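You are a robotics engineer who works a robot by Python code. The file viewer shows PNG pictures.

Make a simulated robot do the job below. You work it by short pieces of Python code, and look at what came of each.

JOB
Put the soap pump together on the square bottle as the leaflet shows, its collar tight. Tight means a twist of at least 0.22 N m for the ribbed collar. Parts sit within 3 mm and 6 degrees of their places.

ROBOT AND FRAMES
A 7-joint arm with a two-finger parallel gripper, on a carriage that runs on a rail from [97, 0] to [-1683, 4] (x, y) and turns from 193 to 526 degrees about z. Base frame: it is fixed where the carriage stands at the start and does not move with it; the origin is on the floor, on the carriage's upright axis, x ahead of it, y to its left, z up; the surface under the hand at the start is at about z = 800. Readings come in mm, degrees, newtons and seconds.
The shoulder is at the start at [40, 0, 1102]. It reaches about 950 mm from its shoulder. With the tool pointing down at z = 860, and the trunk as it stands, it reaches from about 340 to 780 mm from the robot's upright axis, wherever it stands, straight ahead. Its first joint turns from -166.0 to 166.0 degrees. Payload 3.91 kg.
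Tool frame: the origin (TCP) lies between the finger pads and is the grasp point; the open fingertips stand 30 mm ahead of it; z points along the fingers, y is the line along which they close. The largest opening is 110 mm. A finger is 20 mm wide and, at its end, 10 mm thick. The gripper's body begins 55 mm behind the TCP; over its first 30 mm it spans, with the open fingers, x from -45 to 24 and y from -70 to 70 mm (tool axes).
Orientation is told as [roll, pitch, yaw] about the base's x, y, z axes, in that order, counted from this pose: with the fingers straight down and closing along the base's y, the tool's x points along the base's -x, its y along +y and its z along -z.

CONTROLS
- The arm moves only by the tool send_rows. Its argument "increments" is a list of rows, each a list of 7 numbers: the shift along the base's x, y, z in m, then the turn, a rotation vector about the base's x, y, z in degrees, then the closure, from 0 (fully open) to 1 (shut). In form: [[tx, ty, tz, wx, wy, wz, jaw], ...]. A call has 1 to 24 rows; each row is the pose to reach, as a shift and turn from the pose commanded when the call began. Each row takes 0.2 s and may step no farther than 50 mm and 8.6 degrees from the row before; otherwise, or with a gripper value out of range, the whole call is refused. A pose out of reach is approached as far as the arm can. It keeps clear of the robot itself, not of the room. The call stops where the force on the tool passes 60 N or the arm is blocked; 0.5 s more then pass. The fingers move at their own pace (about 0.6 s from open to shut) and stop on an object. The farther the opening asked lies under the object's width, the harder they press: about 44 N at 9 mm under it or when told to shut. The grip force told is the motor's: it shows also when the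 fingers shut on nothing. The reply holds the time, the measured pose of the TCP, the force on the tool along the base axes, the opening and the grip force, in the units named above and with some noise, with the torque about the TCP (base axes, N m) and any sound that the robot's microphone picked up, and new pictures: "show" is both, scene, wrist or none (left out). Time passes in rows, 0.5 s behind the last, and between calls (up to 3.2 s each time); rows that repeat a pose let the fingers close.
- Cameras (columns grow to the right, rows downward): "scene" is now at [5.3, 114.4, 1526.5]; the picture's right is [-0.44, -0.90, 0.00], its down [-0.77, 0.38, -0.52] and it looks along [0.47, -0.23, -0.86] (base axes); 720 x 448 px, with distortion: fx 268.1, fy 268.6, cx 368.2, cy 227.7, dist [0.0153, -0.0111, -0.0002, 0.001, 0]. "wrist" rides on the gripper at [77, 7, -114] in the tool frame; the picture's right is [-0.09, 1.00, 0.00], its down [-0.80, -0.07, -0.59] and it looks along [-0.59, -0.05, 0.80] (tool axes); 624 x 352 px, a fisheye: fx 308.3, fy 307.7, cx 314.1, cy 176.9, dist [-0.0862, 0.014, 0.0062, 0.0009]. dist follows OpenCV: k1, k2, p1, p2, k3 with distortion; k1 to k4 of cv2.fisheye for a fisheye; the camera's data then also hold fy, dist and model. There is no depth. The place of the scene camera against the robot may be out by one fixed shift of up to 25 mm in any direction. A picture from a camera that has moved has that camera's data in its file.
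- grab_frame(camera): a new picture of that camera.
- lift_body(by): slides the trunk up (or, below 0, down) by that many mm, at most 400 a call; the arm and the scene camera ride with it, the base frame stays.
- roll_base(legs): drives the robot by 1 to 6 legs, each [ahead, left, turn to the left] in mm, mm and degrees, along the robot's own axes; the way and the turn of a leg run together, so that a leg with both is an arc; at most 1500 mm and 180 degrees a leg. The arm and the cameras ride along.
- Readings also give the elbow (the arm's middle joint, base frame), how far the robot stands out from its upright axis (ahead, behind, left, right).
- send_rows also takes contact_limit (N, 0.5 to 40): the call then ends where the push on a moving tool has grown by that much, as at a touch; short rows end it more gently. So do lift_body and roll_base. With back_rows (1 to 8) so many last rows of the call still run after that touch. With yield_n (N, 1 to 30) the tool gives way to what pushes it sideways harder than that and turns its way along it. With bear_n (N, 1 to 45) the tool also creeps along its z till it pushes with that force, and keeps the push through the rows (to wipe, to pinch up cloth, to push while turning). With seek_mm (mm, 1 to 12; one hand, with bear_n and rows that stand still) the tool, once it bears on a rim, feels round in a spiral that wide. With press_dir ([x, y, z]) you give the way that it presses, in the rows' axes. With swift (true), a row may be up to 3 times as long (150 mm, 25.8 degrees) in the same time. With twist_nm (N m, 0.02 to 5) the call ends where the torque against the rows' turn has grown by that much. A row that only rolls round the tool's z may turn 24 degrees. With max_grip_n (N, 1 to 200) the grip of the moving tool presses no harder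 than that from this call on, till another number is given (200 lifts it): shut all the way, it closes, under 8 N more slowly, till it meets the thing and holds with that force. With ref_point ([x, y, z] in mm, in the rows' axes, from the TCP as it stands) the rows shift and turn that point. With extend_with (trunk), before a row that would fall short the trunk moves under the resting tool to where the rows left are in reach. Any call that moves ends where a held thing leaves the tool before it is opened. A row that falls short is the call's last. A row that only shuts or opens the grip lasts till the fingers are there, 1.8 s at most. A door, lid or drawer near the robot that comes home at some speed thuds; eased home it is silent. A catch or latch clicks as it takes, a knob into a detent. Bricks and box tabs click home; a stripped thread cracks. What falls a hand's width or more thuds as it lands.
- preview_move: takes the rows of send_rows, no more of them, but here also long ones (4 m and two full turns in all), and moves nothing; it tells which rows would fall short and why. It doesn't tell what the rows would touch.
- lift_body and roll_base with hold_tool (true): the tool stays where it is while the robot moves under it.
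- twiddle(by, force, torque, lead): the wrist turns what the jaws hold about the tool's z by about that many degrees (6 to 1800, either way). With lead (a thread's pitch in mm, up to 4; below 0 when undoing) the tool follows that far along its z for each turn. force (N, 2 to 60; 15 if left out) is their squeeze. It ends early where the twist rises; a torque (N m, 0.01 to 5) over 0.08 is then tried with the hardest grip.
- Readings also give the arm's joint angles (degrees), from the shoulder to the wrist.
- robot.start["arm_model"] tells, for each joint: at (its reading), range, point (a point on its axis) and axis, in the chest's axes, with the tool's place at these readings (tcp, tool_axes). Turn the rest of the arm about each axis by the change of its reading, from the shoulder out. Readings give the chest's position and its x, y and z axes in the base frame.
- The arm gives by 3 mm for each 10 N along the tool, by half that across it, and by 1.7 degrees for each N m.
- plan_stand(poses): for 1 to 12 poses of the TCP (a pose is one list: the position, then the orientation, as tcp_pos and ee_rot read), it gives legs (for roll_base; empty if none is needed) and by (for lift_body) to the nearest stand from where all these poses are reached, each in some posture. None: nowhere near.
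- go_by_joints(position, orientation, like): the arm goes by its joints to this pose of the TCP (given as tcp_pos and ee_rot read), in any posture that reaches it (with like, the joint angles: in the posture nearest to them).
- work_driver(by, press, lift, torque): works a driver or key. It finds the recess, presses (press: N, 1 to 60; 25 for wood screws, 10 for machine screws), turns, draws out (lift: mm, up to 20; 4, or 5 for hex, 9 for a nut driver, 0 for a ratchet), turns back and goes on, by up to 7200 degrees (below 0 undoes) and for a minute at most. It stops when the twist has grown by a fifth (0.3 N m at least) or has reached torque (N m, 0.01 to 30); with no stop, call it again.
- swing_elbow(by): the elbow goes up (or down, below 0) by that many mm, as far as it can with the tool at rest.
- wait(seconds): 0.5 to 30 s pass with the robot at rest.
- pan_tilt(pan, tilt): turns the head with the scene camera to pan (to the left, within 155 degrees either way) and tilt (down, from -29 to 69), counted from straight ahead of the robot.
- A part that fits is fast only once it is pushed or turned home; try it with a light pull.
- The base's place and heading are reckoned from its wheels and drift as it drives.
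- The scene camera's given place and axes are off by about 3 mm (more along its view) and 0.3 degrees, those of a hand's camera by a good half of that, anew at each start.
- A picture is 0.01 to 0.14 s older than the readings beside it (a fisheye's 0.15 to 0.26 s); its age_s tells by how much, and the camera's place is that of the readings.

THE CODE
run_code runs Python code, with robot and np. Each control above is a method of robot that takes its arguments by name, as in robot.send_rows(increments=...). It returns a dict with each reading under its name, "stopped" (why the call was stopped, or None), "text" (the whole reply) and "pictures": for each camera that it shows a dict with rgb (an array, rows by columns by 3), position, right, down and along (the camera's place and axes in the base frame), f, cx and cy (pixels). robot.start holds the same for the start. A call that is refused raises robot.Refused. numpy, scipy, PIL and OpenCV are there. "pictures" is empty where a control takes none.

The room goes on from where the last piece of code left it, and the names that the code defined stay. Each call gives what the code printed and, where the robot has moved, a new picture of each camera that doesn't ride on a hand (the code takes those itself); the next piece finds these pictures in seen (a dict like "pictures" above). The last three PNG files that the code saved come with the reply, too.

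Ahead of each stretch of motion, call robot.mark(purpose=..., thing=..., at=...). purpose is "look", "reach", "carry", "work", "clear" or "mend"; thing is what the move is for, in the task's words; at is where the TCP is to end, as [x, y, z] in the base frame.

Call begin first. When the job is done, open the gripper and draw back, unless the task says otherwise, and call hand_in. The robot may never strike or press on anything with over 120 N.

Request:
begin()

```text
The code runs in /workdir/runs/start0.
time_s: 0.0
tcp_pos: [413.6, -401.7, 1164.2]
ee_rot: [0.0, -0.1, 0.0]
force: [0.4, 0.7, -0.2]
ft_torque: [-0.04, -0.01, -0.01]
finger_gap: 110.0
grip_force: 0.0
joint angles: [58.1, 25.1, 15.6, 81.5, -6.8, 74.3, -42.0]
elbow: [149.8, -159.0, 1431.9]
trunk travel left (down, up): [-547.0, 43.0]
robot x, y, heading: [-1.2, -1.6, -0.1]
stands out: [468.0, 1893.0, 241.0, 472.0]
chest position: [0.1, -0.8, 1101.5]
chest axes: [[1.0, 0.0, 0.0], [0.0, 1.0, 0.0], [0.0, 0.0, 1.0]]
head pan, tilt: [-26.0, 58.8]
at 0 s; pictures: scene
```

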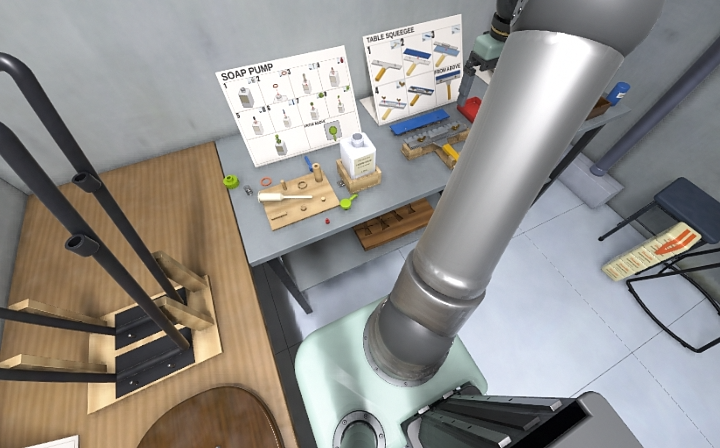

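```python
import cv2, numpy as np, json
from PIL import Image
print({k:v for k,v in robot.start.items() if k not in ('pictures',)})
p=robot.start['pictures']; print(p.keys())
for k in p: print({a:b for a,b in p[k].items() if a!='rgb'})
r=robot.grab_frame(camera='wrist')
print(r.keys())
w=r['pictures']['wrist']; print({a:b for a,b in w.items() if a!='rgb'})
Image.fromarray(w['rgb']).resize((1248,704),Image.LANCZOS).save('w.png')
s=p['scene']['rgb']
Image.fromarray(s[30:250,200:420]).resize((1100,1100),Image.LANCZOS).save('s.png')
```

```text
{'stopped': None, 'text': 'time_s: 0.0\ntcp_pos: [413.6, -401.7, 1164.2]\nee_rot: [0.0, -0.1, 0.0]\nforce: [0.4, 0.7, -0.2]\nft_torque: [-0.04, -0.01, -0.01]\nfinger_gap: 110.0\ngrip_force: 0.0\njoint angles: [58.1, 25.1, 15.6, 81.5, -6.8, 74.3, -42.0]\nelbow: [149.8, -159.0, 1431.9]\ntrunk travel left (down, up): [-547.0, 43.0]\nrobot x, y, heading: [-1.2, -1.6, -0.1]\nstands out: [468.0, 1893.0, 241.0, 472.0]\nchest position: [0.1, -0.8, 1101.5]\nchest axes: [[1.0, 0.0, 0.0], [0.0, 1.0, 0.0], [0.0, 0.0, 1.0]]\nhead pan, tilt: [-26.0, 58.8]', 'time_s': 0.0, 'tcp_pos': [413.6, -401.7, 1164.2], 'ee_rot': [0.0, -0.1, 0.0], 'force': [0.4, 0.7, -0.2], 'ft_torque': [-0.04, -0.01, -0.01], 'finger_gap': 110.0, 'grip_force': 0.0, 'joint angles': [58.1, 25.1, 15.6, 81.5, -6.8, 74.3, -42.0], 'elbow': [149.8, -159.0, 1431.9], 'trunk travel left (down, up)': [-547.0, 43.0], 'robot x, y, heading': [-1.2, -1.6, -0.1], 'stands out': [468.0, 1893.0, 241.0, 472.0], 'chest position': [0.1, -0.8, 1101.5], 'chest axes': [[1.0, 0.0, 0.0], [0.0, 1.0, 0.0], [0.0, 0.0, 1.0]], 'head pan, tilt': [-26.0, 58.8], 'arm_model': {'at': [58.11, 25.13, 15.65, 81.47, -6.83, 74.33, -42.03], 'range': [[-164.0, 164.0], [-84.0, 118.0], [-147.0, 147.0], [2.0, 147.0], [-164.0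, 164.0], [-115.0, 115.0], [-172.0, 172.0]], 'point': [[40.0, 0.0, -160.0], [40.0, 0.0, 0.0], [65.6, -41.1, 103.2], [151.3, -159.6, 328.6], [238.3, -244.0, 333.6], [413.3, -401.8, 267.4], [413.3, -401.8, 197.4]], 'axis': [[0.0, 0.0, -1.0], [0.849, 0.5283, 0.0], [0.2244, -0.3606, 0.9053], [0.6886, 0.7161, 0.1146], [0.7152, -0.6445, -0.2702], [0.6694, 0.7429, 0.0001], [0.0, 0.0001, -1.0]], 'slides': [False, False, False, False, False, False, False], 'tcp': [413.3, -401.8, 62.4], 'tool_axes': [[-1.0, 0.0, 0.0], [0.0, 1.0, 0.0001], [0.0, 0.0001, -1.0]]}}
dict_keys(['scene', 'wrist'])
{'position': array([   5.3,  114.4, 1526.5]), 'right': array([-0.4389, -0.8985,  0.    ]), 'down': array([-0.7683,  0.3753, -0.5185]), 'along': array([ 0.4659, -0.2276, -0.8551]), 'f': 268.1, 'cx': 368.2, 'cy': 227.7, 'fy': 268.6, 'dist': array([ 0.0153, -0.0111, -0.0002,  0.001 ,  0.    ]), 'model': 'radial', 'age_s': 0.043}
{'position': array([ 336.2, -395.3, 1278.8]), 'right': array([0.0877, 0.9961, 0.0013]), 'down': array([ 0.8009, -0.0713,  0.5946]), 'along': array([ 0.5924, -0.051 , -0.804 ]), 'f': 308.3, 'cx': 314.1, 'cy': 176.9, 'fy': 307.7, 'dist': array([-0.0862,  0.014 ,  0.0062,  0.0009]), 'model': 'fisheye', 'age_s': 0.164}
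dict_keys(['stopped', 'text', 'taken', 'pictures'])
{'position': array([ 336.2, -395.3, 1278.8]), 'right': array([0.0877, 0.9961, 0.0013]), 'down': array([ 0.8009, -0.0713,  0.5946]), 'along': array([ 0.5924, -0.051 , -0.804 ]), 'f': 308.3, 'cx': 314.1, 'cy': 176.9, 'fy': 307.7, 'dist': array([-0.0862,  0.014 ,  0.0062,  0.0009]), 'model': 'fisheye', 'age_s': 0.164}
at 0 s; pictures: w.png, s.png
```

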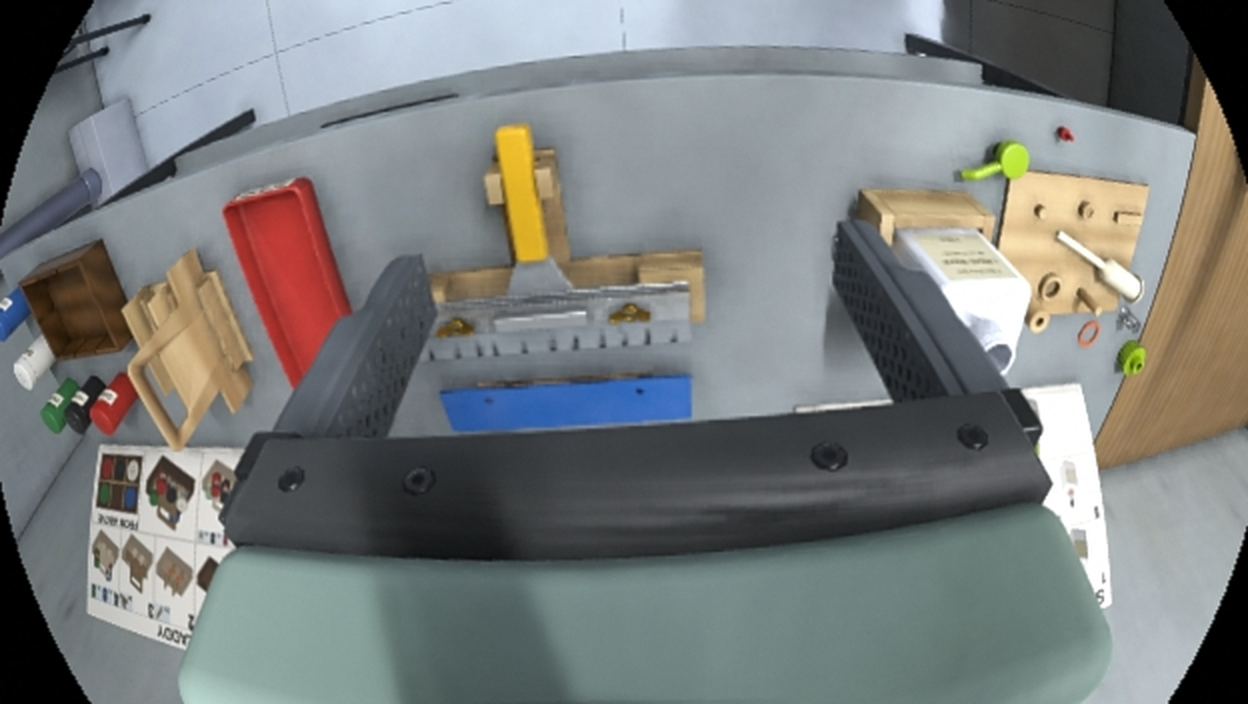

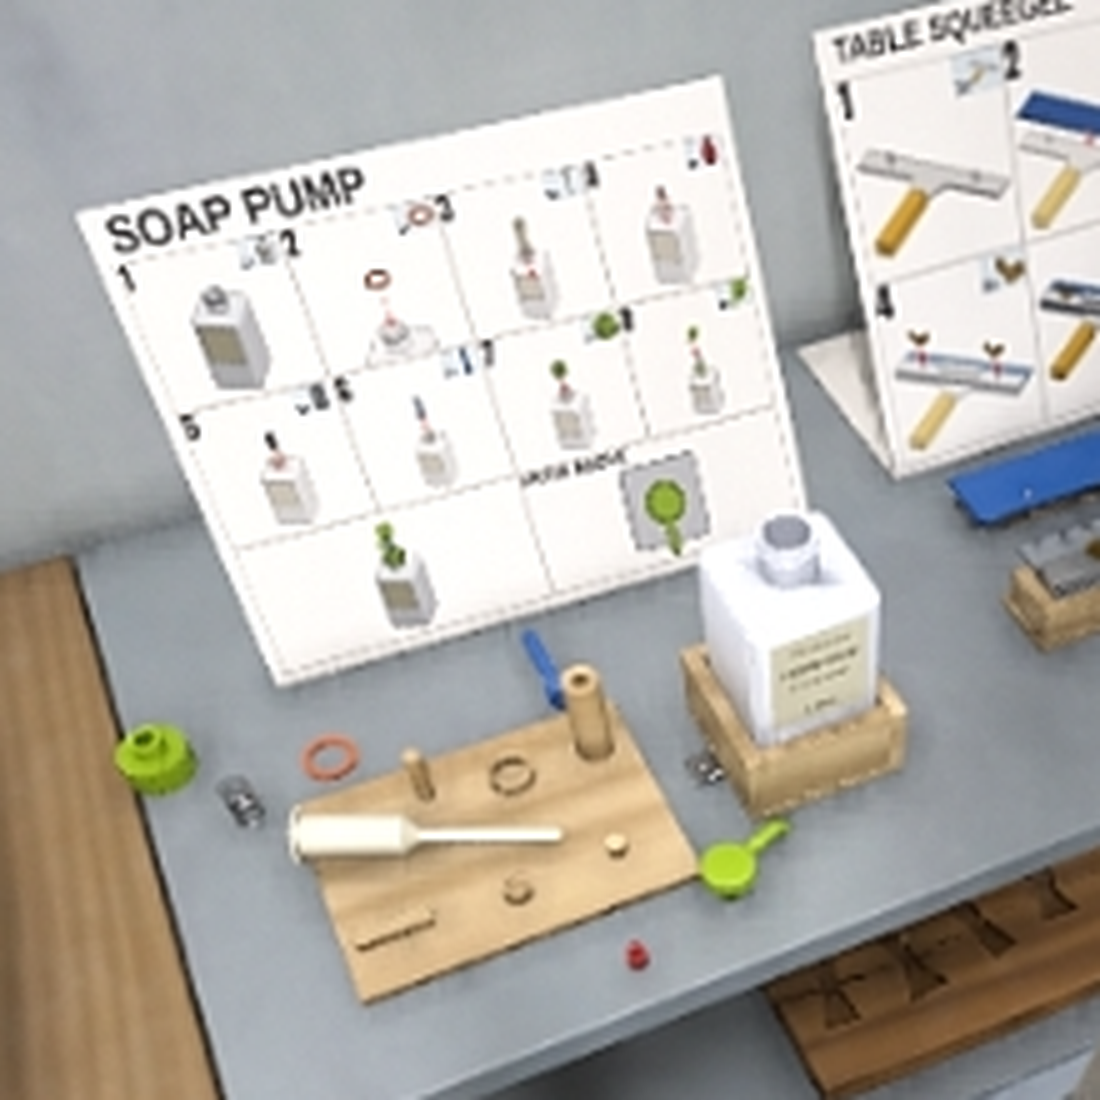

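```python
from scipy.spatial.transform import Rotation as Rot
def Kof(c): return np.array([[c['f'],0,c['cx']],[0,c['fy'],c['cy']],[0,0,1.]])
def Rof(c):
    M=np.array([c['right'],c['down'],c['along']]).T
    u,s,vt=np.linalg.svd(M); return u@vt
def rays(c,uv):
    uv=np.array(uv,float).reshape(-1,1,2)
    if c['model']=='fisheye': n=cv2.fisheye.undistortPoints(uv,Kof(c),np.array(c['dist']))
    else: n=cv2.undistortPoints(uv,Kof(c),np.array(c['dist']))
    n=n.reshape(-1,2); d=np.c_[n,np.ones(len(n))]@Rof(c).T
    return d/np.linalg.norm(d,axis=1)[:,None]
def onz(c,uv,z):
    d=rays(c,uv); t=(z-c['position'][2])/d[:,2]
    return (c['position']+d*t[:,None]).squeeze()
def proj(c,P):
    P=np.array(P,float).reshape(-1,3); q=(P-c['position'])@Rof(c)
    if c['model']=='fisheye':
        r=np.hypot(q[:,0],q[:,1]); th=np.arctan2(r,q[:,2]); k=c['dist']
        td=th*(1+k[0]*th**2+k[1]*th**4+k[2]*th**6+k[3]*th**8)
        s=td/np.maximum(r,1e-9)
        return np.c_[c['f']*q[:,0]*s+c['cx'],c['fy']*q[:,1]*s+c['cy']].squeeze()
    o,_=cv2.projectPoints(q.reshape(-1,1,3),np.zeros(3),np.zeros(3),Kof(c),np.array(c['dist']))
    return o.reshape(-1,2).squeeze()
def tri(obs):
    A=np.zeros((3,3));b=np.zeros(3);L=[]
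    for c,uv in obs:
        d=rays(c,uv)[0];M=np.eye(3)-np.outer(d,d);A+=M;b+=M@c['position'];L.append((M,c['position']))
    P=np.linalg.solve(A,b)
    return P.round(1),[round(float(np.linalg.norm(M@(P-o))),1) for M,o in L]
S0=robot.start['pictures']['scene']; W0=w
def sp(x,y): return (200+(x+.5)/5-.5,30+(y+.5)/5-.5)
def wp(x,y): return ((x+.5)/2-.5,(y+.5)/2-.5)
pts={'red':((637,955),(1066,134)),'head':((728,866),(1012,160)),'ring':((331,757),(1088,333)),'collar':((148,738),(1136,364)),'spring':((241,800),(1129,320)),'tubeend':((562,834),(1060,236)),'post':((581,680),(1039,321)),'board_fl':((364,1000),(1148,184)),'neck':((787,531),(1000,358)),'tablecorner':((250*5-1000,(265-30)*5),(1194,132))}
for k,(a,b) in pts.items(): print(k,tri([(S0,sp(*a)),(W0,wp(*b))]),onz(S0,sp(*a),800).round())
for k,a in {'leafBL':(278,686),'leafBR':(815,545),'blue1':(528,633),'blue2':(560,705),'spr2':(706,768),'flange':(298,832)}.items(): print(k,onz(S0,sp(*a),800).round())
# averaged scene image
def avg(cam,n=8):
    L=[robot.grab_frame(camera=cam)['pictures'][cam] for i in range(n)]
    c=dict(L[-1]); c['rgb']=np.mean([l['rgb'].astype(float) for l in L],0).round().astype(np.uint8)
    c['position']=np.mean([l['position'] for l in L],0)
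    for k in('right','down','along'): c[k]=np.mean([l[k] for l in L],0)
    return c
S0a=avg('scene')
Image.fromarray(S0a['rgb'][40:170,210:370]).resize((1440,1170),Image.BICUBIC).save('s.png')
```

```text
red (array([464.9,  26.9, 809.8]), [10.6, 10.6]) [483.  29. 800.]
head (array([496.1, -50.1, 819.9]), [10.8, 10.8]) [523. -52. 800.]
ring (array([722. , 160.1, 796.8]), [10.3, 10.3]) [733. 162. 800.]
collar (array([761.6, 265.5, 826.2]), [11.6, 11.6]) [808. 274. 800.]
spring (array([694.9, 223.2, 812.7]), [10.7, 10.7]) [722. 228. 800.]
tubeend (array([574.7,  38.6, 814.9]), [8.3, 8.3]) [597.  39. 800.]
post (array([643.7,  -9.9, 869.8]), [9.1, 9.1]) [726. -23. 800.]
board_fl (array([509.6, 191.1, 805.5]), [11.7, 11.7]) [527. 196. 800.]
neck (array([ 595.2, -140.9,  979.2]), [8.7, 8.7]) [ 805. -227.  800.]
tablecorner (array([432.9, 285. , 793.7]), [9.9, 9.9]) [440. 288. 800.]
leafBL [817. 179. 800.]
leafBR [ 781. -240.  800.]
blue1 [788.  -3. 800.]
blue2 [709.  -0. 800.]
spr2 [608. -73. 800.]
flange [677. 200. 800.]
at 0 s; pictures: s.png
```

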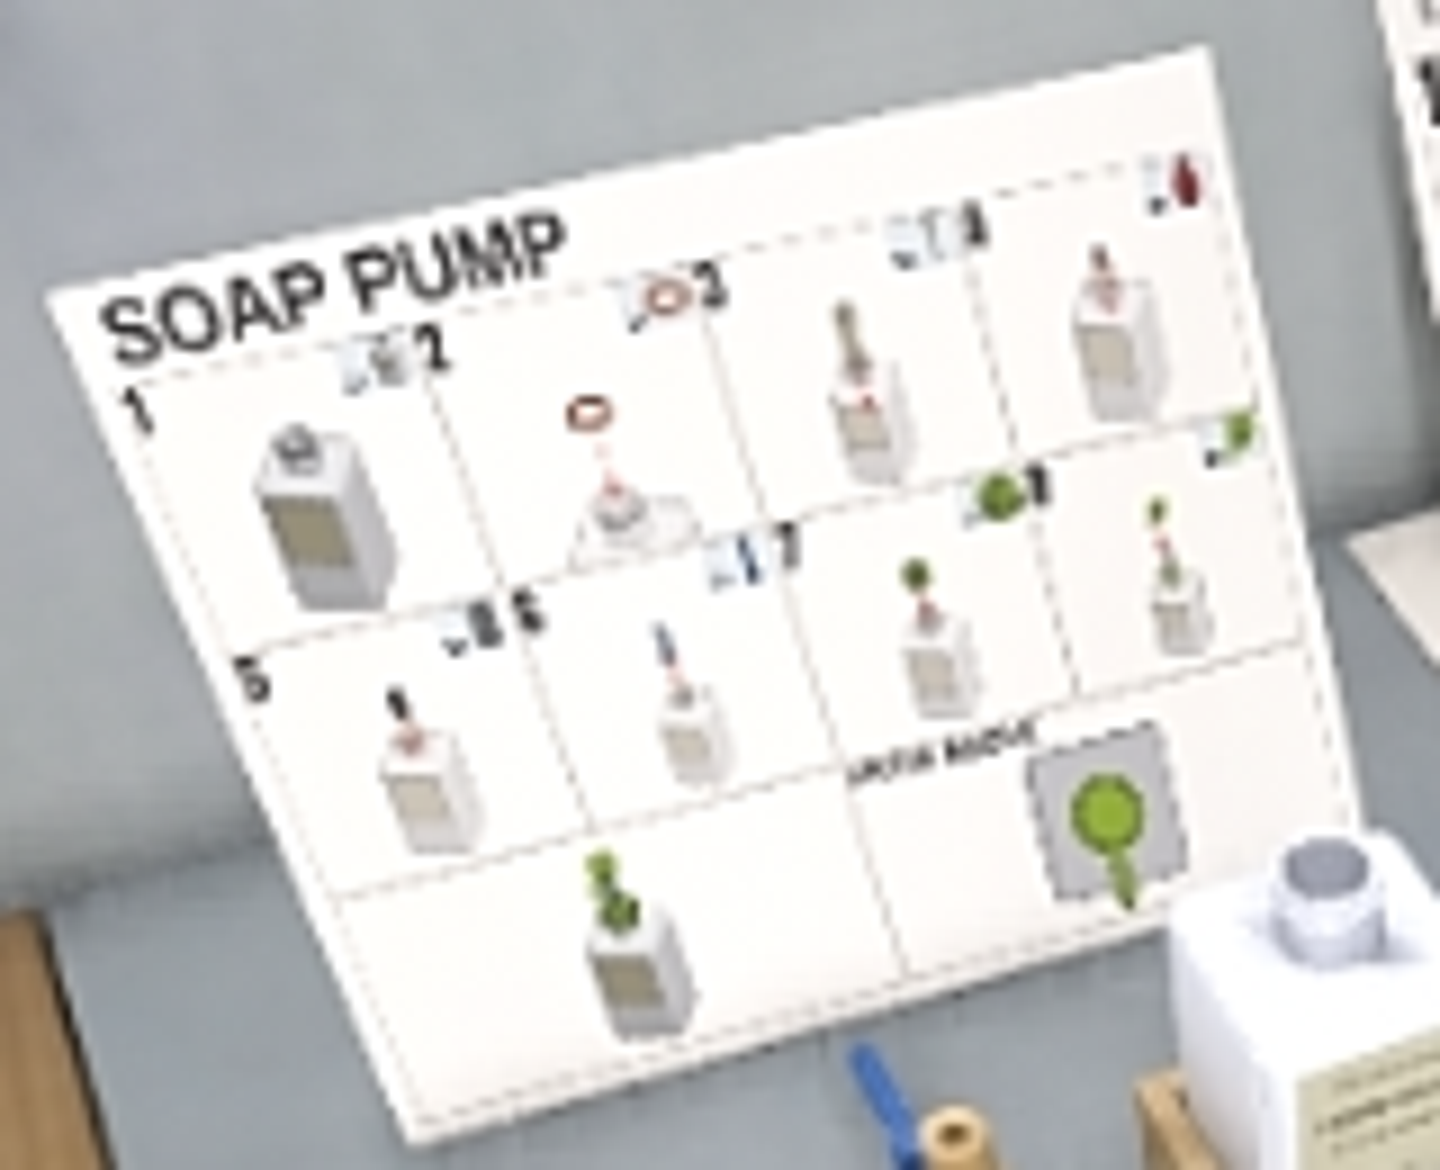

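```python
print(tri([(S0,sp(77,214)),(W0,wp(1110,606))]), tri([(S0,sp(278,686)),(W0,wp(1080,384))]))
R0=np.diag([-1.,1,-1])
def RM(rpy): return Rot.from_euler('xyz',rpy,degrees=True).as_matrix()@R0
def RPY(R): return Rot.from_matrix(R@R0.T).as_euler('xyz',degrees=True)
class St: pass
st=St(); st.p=np.array(robot.start['tcp_pos']); st.R=RM([0,0,0]); st.j=0.; st.last=robot.start
def jaw(gap): return float(np.clip(1-gap/110.,0,1))
def mkrows(poses):
    return [list((np.array(p)-st.p)/1000)+list(Rot.from_matrix(R@st.R.T).as_rotvec(degrees=True))+[float(j)] for p,R,j in poses]
def brief(r):
    print({k:r.get(k) for k in('stopped','time_s','tcp_pos','ee_rot','force','ft_torque','finger_gap','grip_force','joint angles')})
    ex=[l for l in r['text'].split('\n') if l.split(':')[0] not in ('time_s','tcp_pos','ee_rot','force','ft_torque','finger_gap','grip_force','joint angles','elbow','trunk travel left (down, up)','robot x, y, heading','stands out','chest position','chest axes','head pan, tilt')]
    if ex: print('  ',ex)
def send(poses,quiet=False,**kw):
    r=robot.send_rows(increments=mkrows(poses),**kw); st.last=r
    if r['stopped'] or any(k in kw for k in('bear_n','yield_n','back_rows')):
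        st.p=np.array(r['tcp_pos'],float); st.R=RM(r['ee_rot'])
    else: st.p=np.array(poses[-1][0],float); st.R=poses[-1][1]
    st.j=poses[-1][2]
    if not quiet: brief(r)
    return r
def path(way,vmax=40,wmax=7.5,blend=25,nmin=2):
    # way: list of (p,R or None,jaw or None); rounded corners, eased ends
    P=[st.p];Q=[st.R];J=[st.j]
    for p,R,j in way:
        P.append(np.array(p,float));Q.append(Q[-1] if R is None else R);J.append(J[-1] if j is None else j)
    L=[max(np.linalg.norm(P[i+1]-P[i])/vmax,np.degrees(Rot.from_matrix(Q[i+1]@Q[i].T).magnitude())/wmax,1e-3) for i in range(len(way))]
    s=np.r_[0,np.cumsum(L)];T=s[-1]
    from scipy.spatial.transform import Slerp
    sl=Slerp(s,Rot.from_matrix(np.array(Q)));P=np.array(P)
    n=max(nmin,int(np.ceil(T+1.5)))
    v=np.ones(n); v[0]=v[-1]=.45
    if n>3: v[1]=v[-2]=.85
    u=np.cumsum(v)/v.sum()*T;u[-1]=T
    out=[]
    for x in u:
        h=min(blend/vmax,x,T-x); xs=np.clip(np.linspace(x-h,x+h,9),0,T)
        out.append((np.array([np.interp(xs,s,P[:,k]).mean() for k in range(3)]),sl(min(x,T)).as_matrix(),float(np.interp(x,s,J))))
    return out
def go(way,vmax=40,wmax=7.5,blend=25,nmin=2,**kw):
    ps=path(way,vmax,wmax,blend,nmin)
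    while len(ps)>24:
        r=send(ps[:24],quiet=True,**kw); ps=ps[24:]
        if r['stopped']: brief(r); return r
    return send(ps,**kw)
def prev(poses): 
    r=robot.preview_move(increments=mkrows(poses)); print(r['text']); return r
prev(path([((700,-30,1110),RM([0,-35,0]),0)]))
```

```text
(array([ 955.8,  171.1, 1064.4]), [4.7, 4.7]) (array([802.4, 177.4, 801.4]), [8.8, 8.8])
every row is in reach
at 0 s; pictures: scene
```

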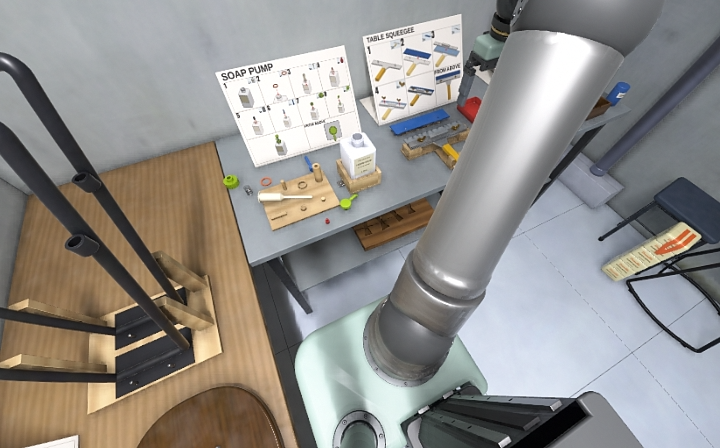

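```python
def save(c,name,box=None,k=2):
    a=c['rgb']
    if box: a=a[box[1]:box[3],box[0]:box[2]]
    Image.fromarray(a).resize((int(a.shape[1]*k),int(a.shape[0]*k)),Image.BICUBIC).save(name)
robot.mark(purpose='look',thing='bottle and leaflet',at=[730,-40,1090])
go([((575,-160,1125),RM([0,-6,0]),0)])
W1=avg('wrist',6); save(W1,'w1.png')
go([((730,-40,1090),RM([0,-35,0]),0)])
W2=avg('wrist',10); save(W2,'w2.png',(100,0,540,240),3.4)
```

```text
{'stopped': None, 'time_s': 2.3, 'tcp_pos': [573.7, -159.3, 1124.0], 'ee_rot': [0.1, -5.9, 0.3], 'force': [-0.2, -0.2, -1.5], 'ft_torque': [0.05, -0.01, -0.02], 'finger_gap': 110.0, 'grip_force': 0.0, 'joint angles': [32.1, 25.3, 20.3, 88.6, -7.9, 61.9, -10.9]}
   ["joints allow a turn about the tool's z of: [200.0, -200.0]"]
{'stopped': None, 'time_s': 4.2, 'tcp_pos': [730.4, -39.9, 1090.4], 'ee_rot': [0.0, -34.8, -0.4], 'force': [-0.1, -0.6, -0.2], 'ft_torque': [0.02, -0.03, 0.02], 'finger_gap': 110.0, 'grip_force': 0.1, 'joint angles': [15.4, 34.4, 16.8, 85.3, -15.6, 27.2, 7.7]}
   ["joints allow a turn about the tool's z of: [220.0, -210.0]"]
at 4 s; pictures: scene, w1.png, w2.png
```

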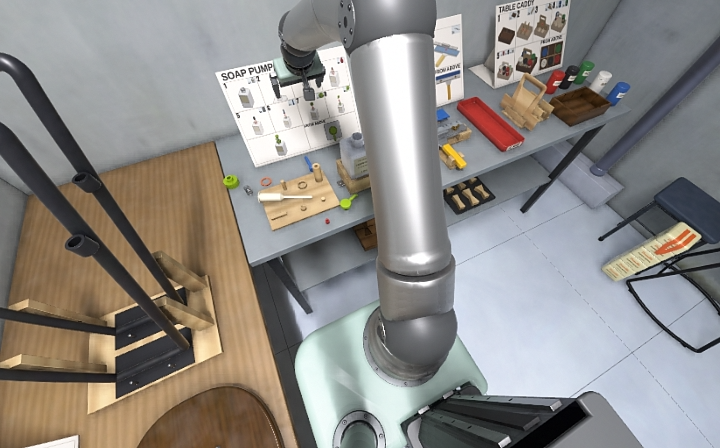

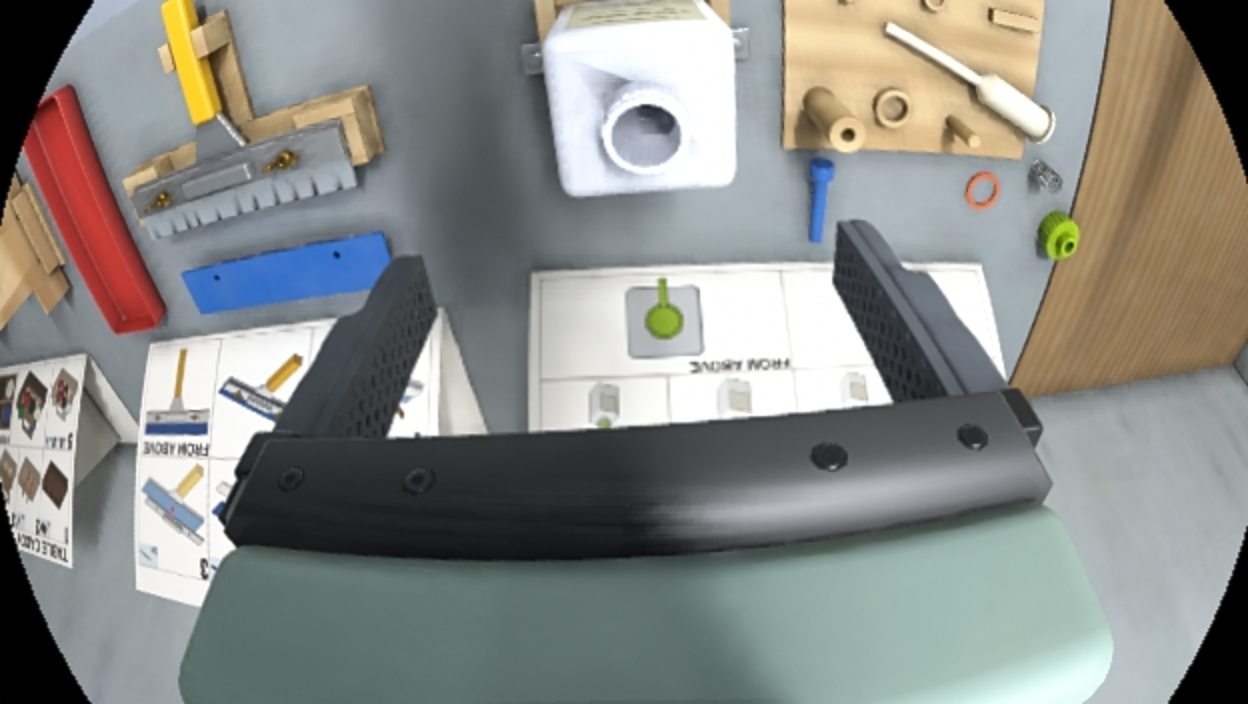

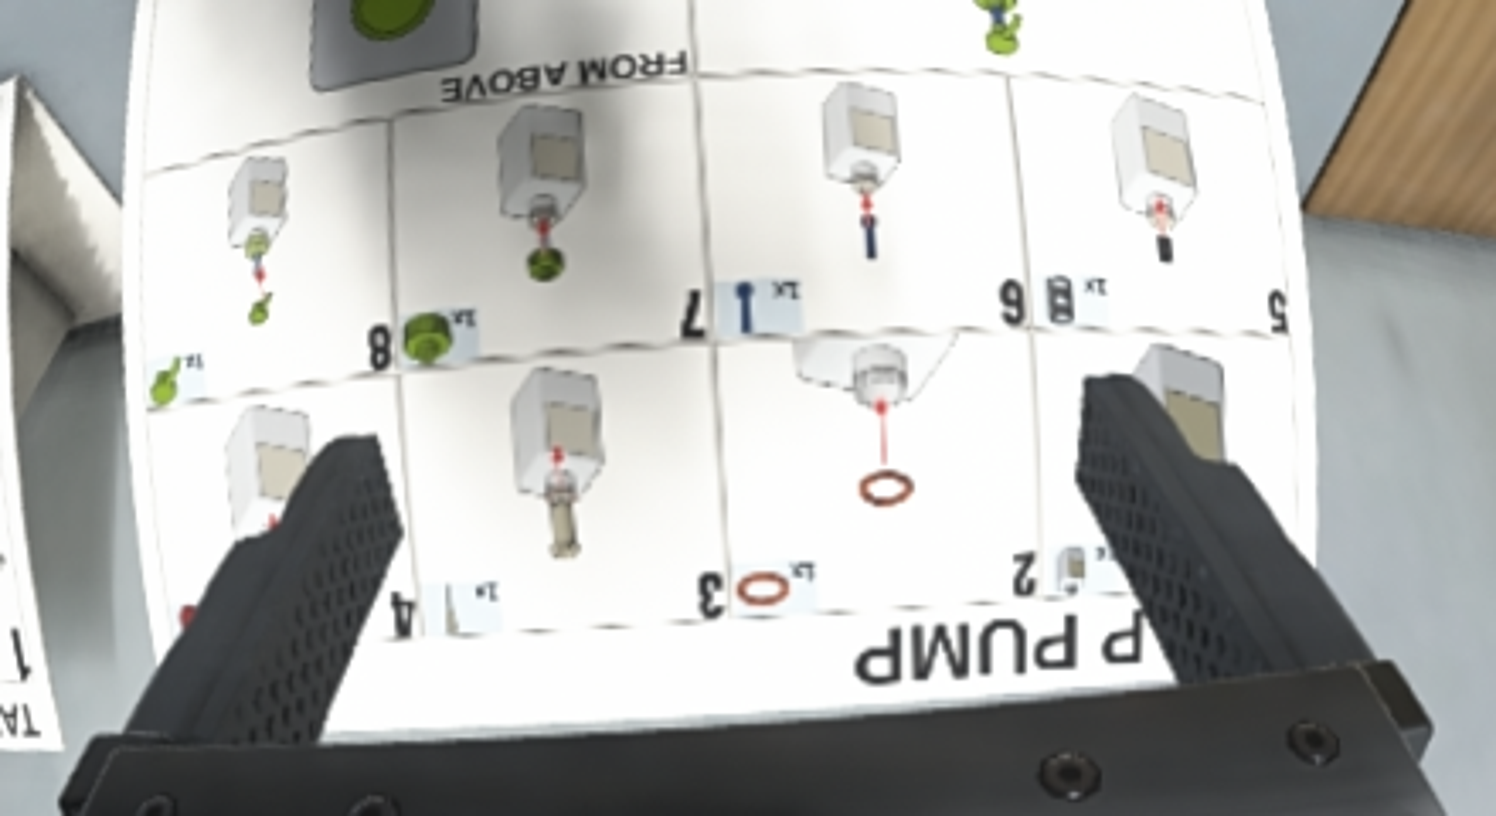

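```python
robot.mark(purpose='look',thing='leaflet',at=[735,-35,1080])
go([((735,-35,1080),RM([0,-37,0]),jaw(56))],nmin=3)
W3=avg('wrist',12)
def rect(c,O,ex,ey,wmm,hmm,k):
    u,v=np.meshgrid(np.arange(int(wmm*k))/k,np.arange(int(hmm*k))/k)
    P=np.array(O,float)+u[...,None]*np.array(ex,float)+v[...,None]*np.array(ey,float)
    uv=proj(c,P.reshape(-1,3)).reshape(u.shape+(2,)).astype(np.float32)
    return cv2.remap(c['rgb'],uv[...,0],uv[...,1],cv2.INTER_CUBIC)
TL=np.array([955.8,171,1064.4]);ey=np.array([802.4,177.4,801.4])-TL;ey/=np.linalg.norm(ey);ex=np.array([-.05,-1,0])
Image.fromarray(rect(W3,TL,ex,ey,430,230,3.5)).save('w3.png')
a=W3['rgb'][::-1,::-1]
Image.fromarray(a[150:300,400:540]).resize((1120,1200),Image.LANCZOS).save('w4.png')
```

```text
{'stopped': None, 'time_s': 5.1, 'tcp_pos': [735.3, -34.9, 1080.3], 'ee_rot': [-0.2, -36.8, 0.4], 'force': [0.0, 0.0, -0.2], 'ft_torque': [0.0, -0.03, -0.02], 'finger_gap': 55.6, 'grip_force': 0.1, 'joint angles': [14.4, 35.0, 15.9, 86.5, -16.5, 23.3, 8.5]}
   ["joints allow a turn about the tool's z of: [220.0, -210.0]"]
at 5 s; pictures: scene, w3.png, w4.png
```

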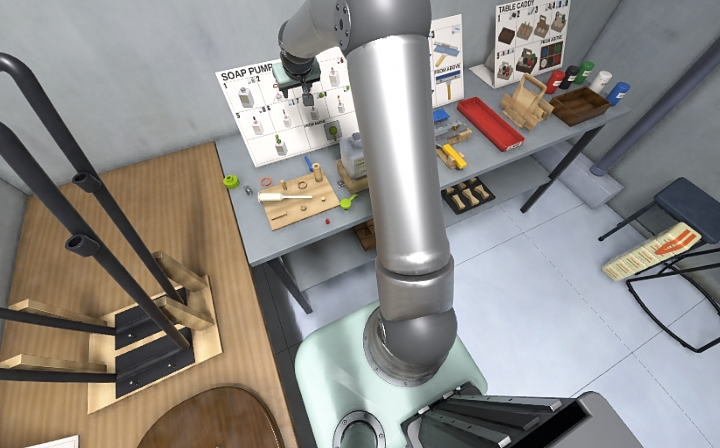

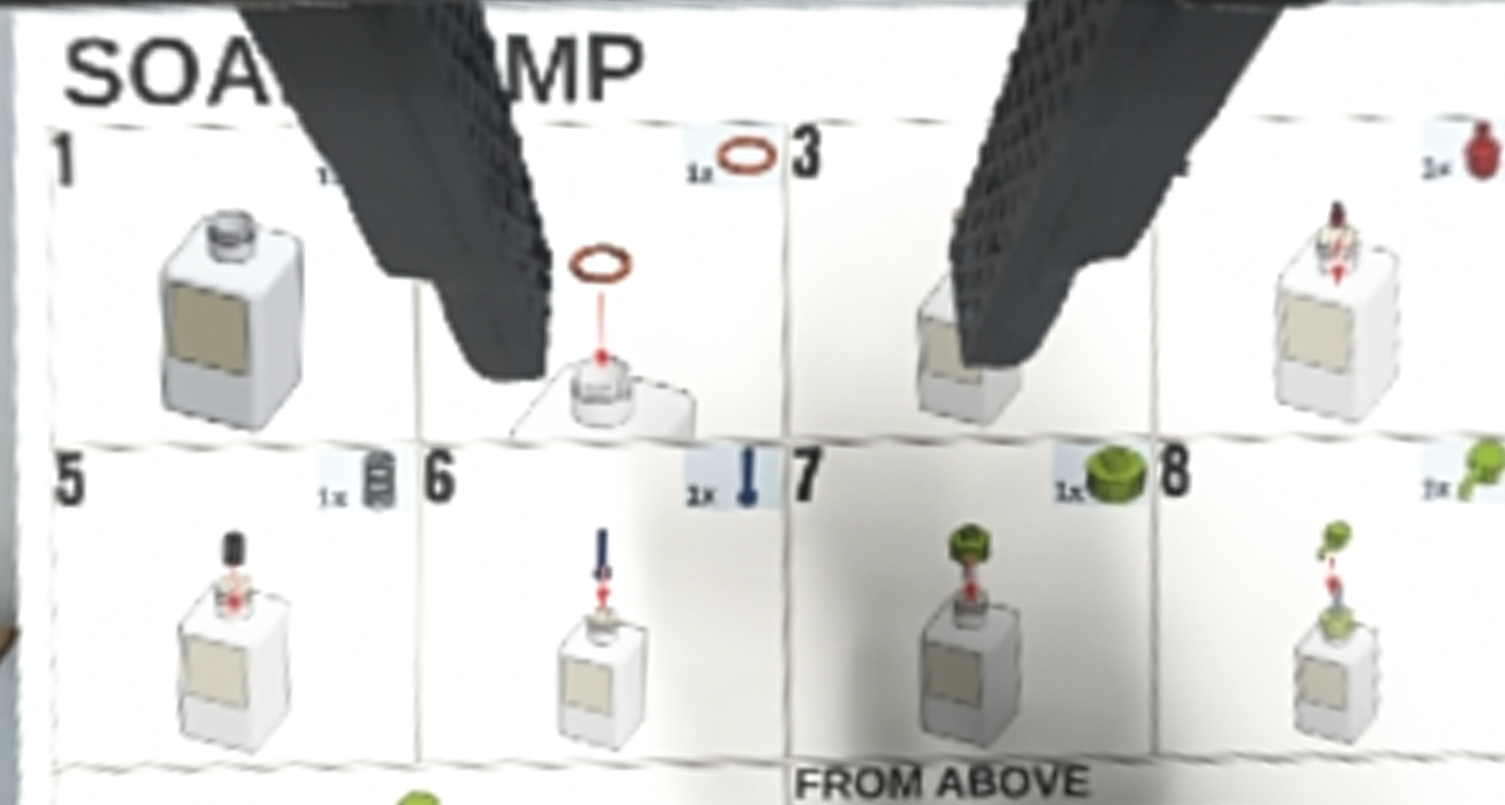

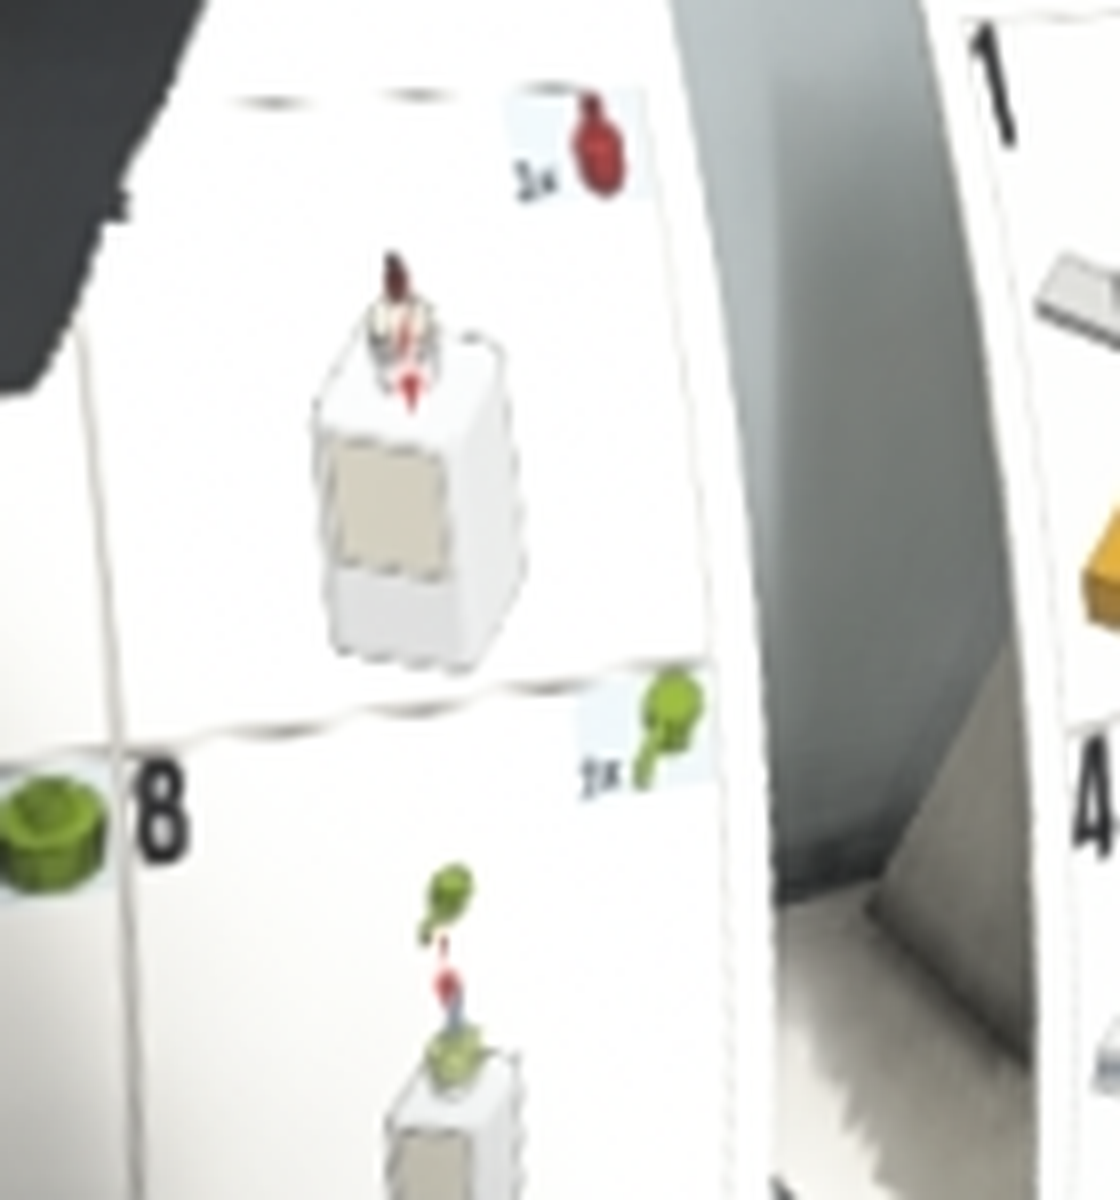

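```python
for k,(a,b) in {'ring':((1088,333),(982,189)),'collartop':((1136,364),(1069,243)),'spring':((1129,320),(1046,176)),'tubeend':((1060,236),(888,27)),'post':((1039,321),(848,134)),'leafBL':((1080,384),(981,264))}.items():
    print(k,tri([(W0,wp(*a)),(W1,wp(*b))]))
robot.mark(purpose='reach',thing='gasket',at=[720,160,832])
go([((650,130,975),RM([0,0,0]),jaw(56))])
W4=avg('wrist',8); save(W4,'w1.png',(0,0,624,240),2.5)
```

```text
ring (array([709.4, 153.2, 794.9]), [1.4, 1.4])
collartop (array([757. , 274.3, 811.6]), [2.8, 2.8])
spring (array([684.1, 219. , 807.9]), [1.6, 1.6])
tubeend (array([562.7,  29.3, 818.9]), [1.5, 1.5])
post (array([631.1, -17.5, 870.6]), [1.1, 1.1])
leafBL (array([789.3, 169.5, 801. ]), [1.3, 1.3])
{'stopped': None, 'time_s': 6.9, 'tcp_pos': [649.7, 127.5, 976.1], 'ee_rot': [-0.2, 0.1, -0.1], 'force': [-0.3, 0.6, 0.8], 'ft_torque': [-0.02, 0.0, 0.0], 'finger_gap': 55.6, 'grip_force': 0.1, 'joint angles': [-2.2, 46.7, 16.2, 76.4, -13.9, 58.9, 20.8]}
   ["joints allow a turn about the tool's z of: [190.0, -220.0]"]
at 7 s; pictures: scene, w1.png
```

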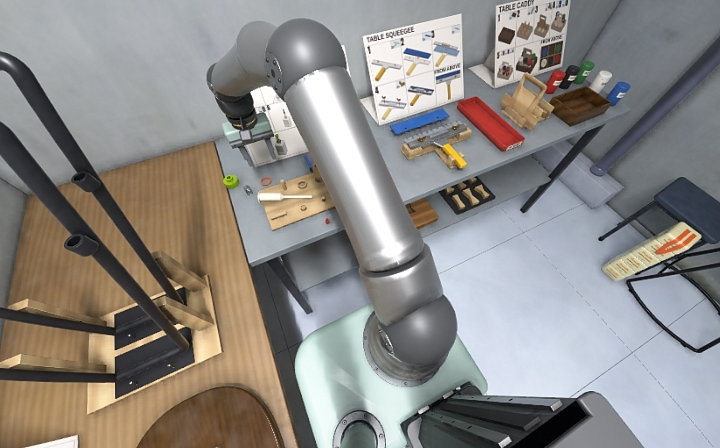

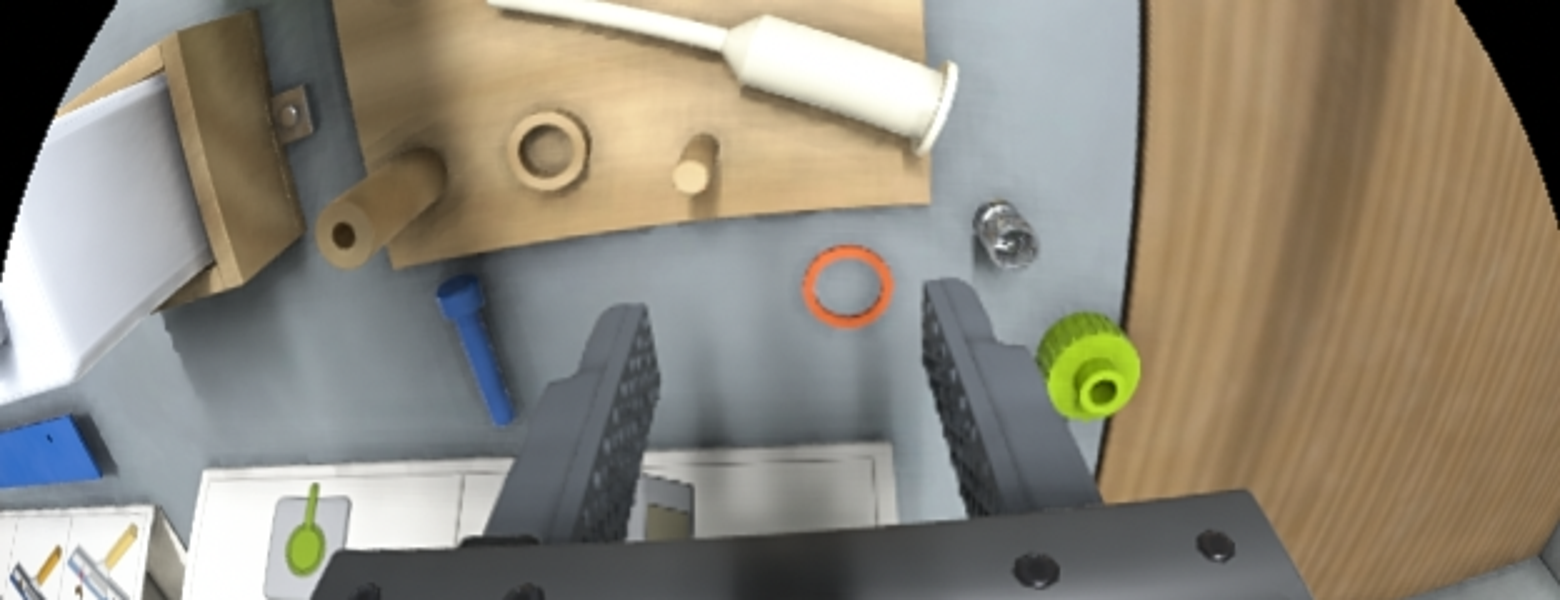

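```python
def up(x,y,k,box=(0,0)): return (box[0]+(x+.5)/k-.5,box[1]+(y+.5)/k-.5)
for i in range(3):
    r=robot.grab_frame(camera='wrist'); print(r['text'],r['taken'],r['pictures']['wrist']['position'])
def camtool(c,p,R): return (R.T@(c['position']-p)).round(2), (R.T@Rof(c)).round(4)
print(camtool(W0,np.array(robot.start['tcp_pos']),RM(robot.start['ee_rot'])))
print(camtool(W4,np.array(st.last['tcp_pos']),RM(st.last['ee_rot'])))
for k,(a,b,c) in {'ring':((1088,333),(982,189),(848,286)),'collartop':((1136,364),(1069,243),(1102,390)),'tubeend':((1060,236),(888,27),(490,3)),'post':((1039,321),(848,134),(344,235)),'leafBL':((1080,384),(981,264),(891,443))}.items():
    print(k,tri([(W0,wp(*a)),(W1,wp(*b)),(W4,up(*c,2.5))]),tri([(W1,wp(*b)),(W4,up(*c,2.5))]))
save(W0,'a.png',(470,50,600,200),8); save(W1,'b.png',(380,0,560,140),8); save(W1,'c.png',(250,0,390,110),9)
```

```text
taken  [ 571.7  135.6 1089.4]
taken  [ 571.7  135.6 1089.4]
taken  [ 571.7  135.6 1089.4]
(array([  77.2 ,    6.4 , -114.73]), array([[-0.0877, -0.8019, -0.591 ],
       [ 0.9961, -0.0713, -0.0511],
       [-0.0012, -0.5932,  0.8051]]))
(array([  78.21,    7.57, -113.19]), array([[-0.0867, -0.8001, -0.5936],
       [ 0.9962, -0.0696, -0.0516],
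       [ 0.    , -0.5958,  0.8031]]))
ring (array([706.4, 148.6, 799.8]), [1.5, 1.8, 0.4]) (array([704.5, 148.2, 803.1]), [0.5, 0.5])
collartop (array([747.4, 257.5, 825.4]), [2.9, 4.0, 1.8]) (array([740.4, 251.6, 836.1]), [1.4, 1.4])
tubeend (array([563.4,  28.8, 819.3]), [0.8, 2.2, 1.6]) (array([563.1,  29.1, 820.2]), [1.9, 1.9])
post (array([629. , -20.2, 874.8]), [1.3, 1.7, 0.6]) (array([628.2, -19.3, 876.6]), [0.6, 0.6])
leafBL (array([785. , 164.5, 806. ]), [1.5, 1.6, 0.5]) (array([782.5, 164. , 808.8]), [0.0, 0.0])
at 7 s; pictures: a.png, b.png, c.png
```

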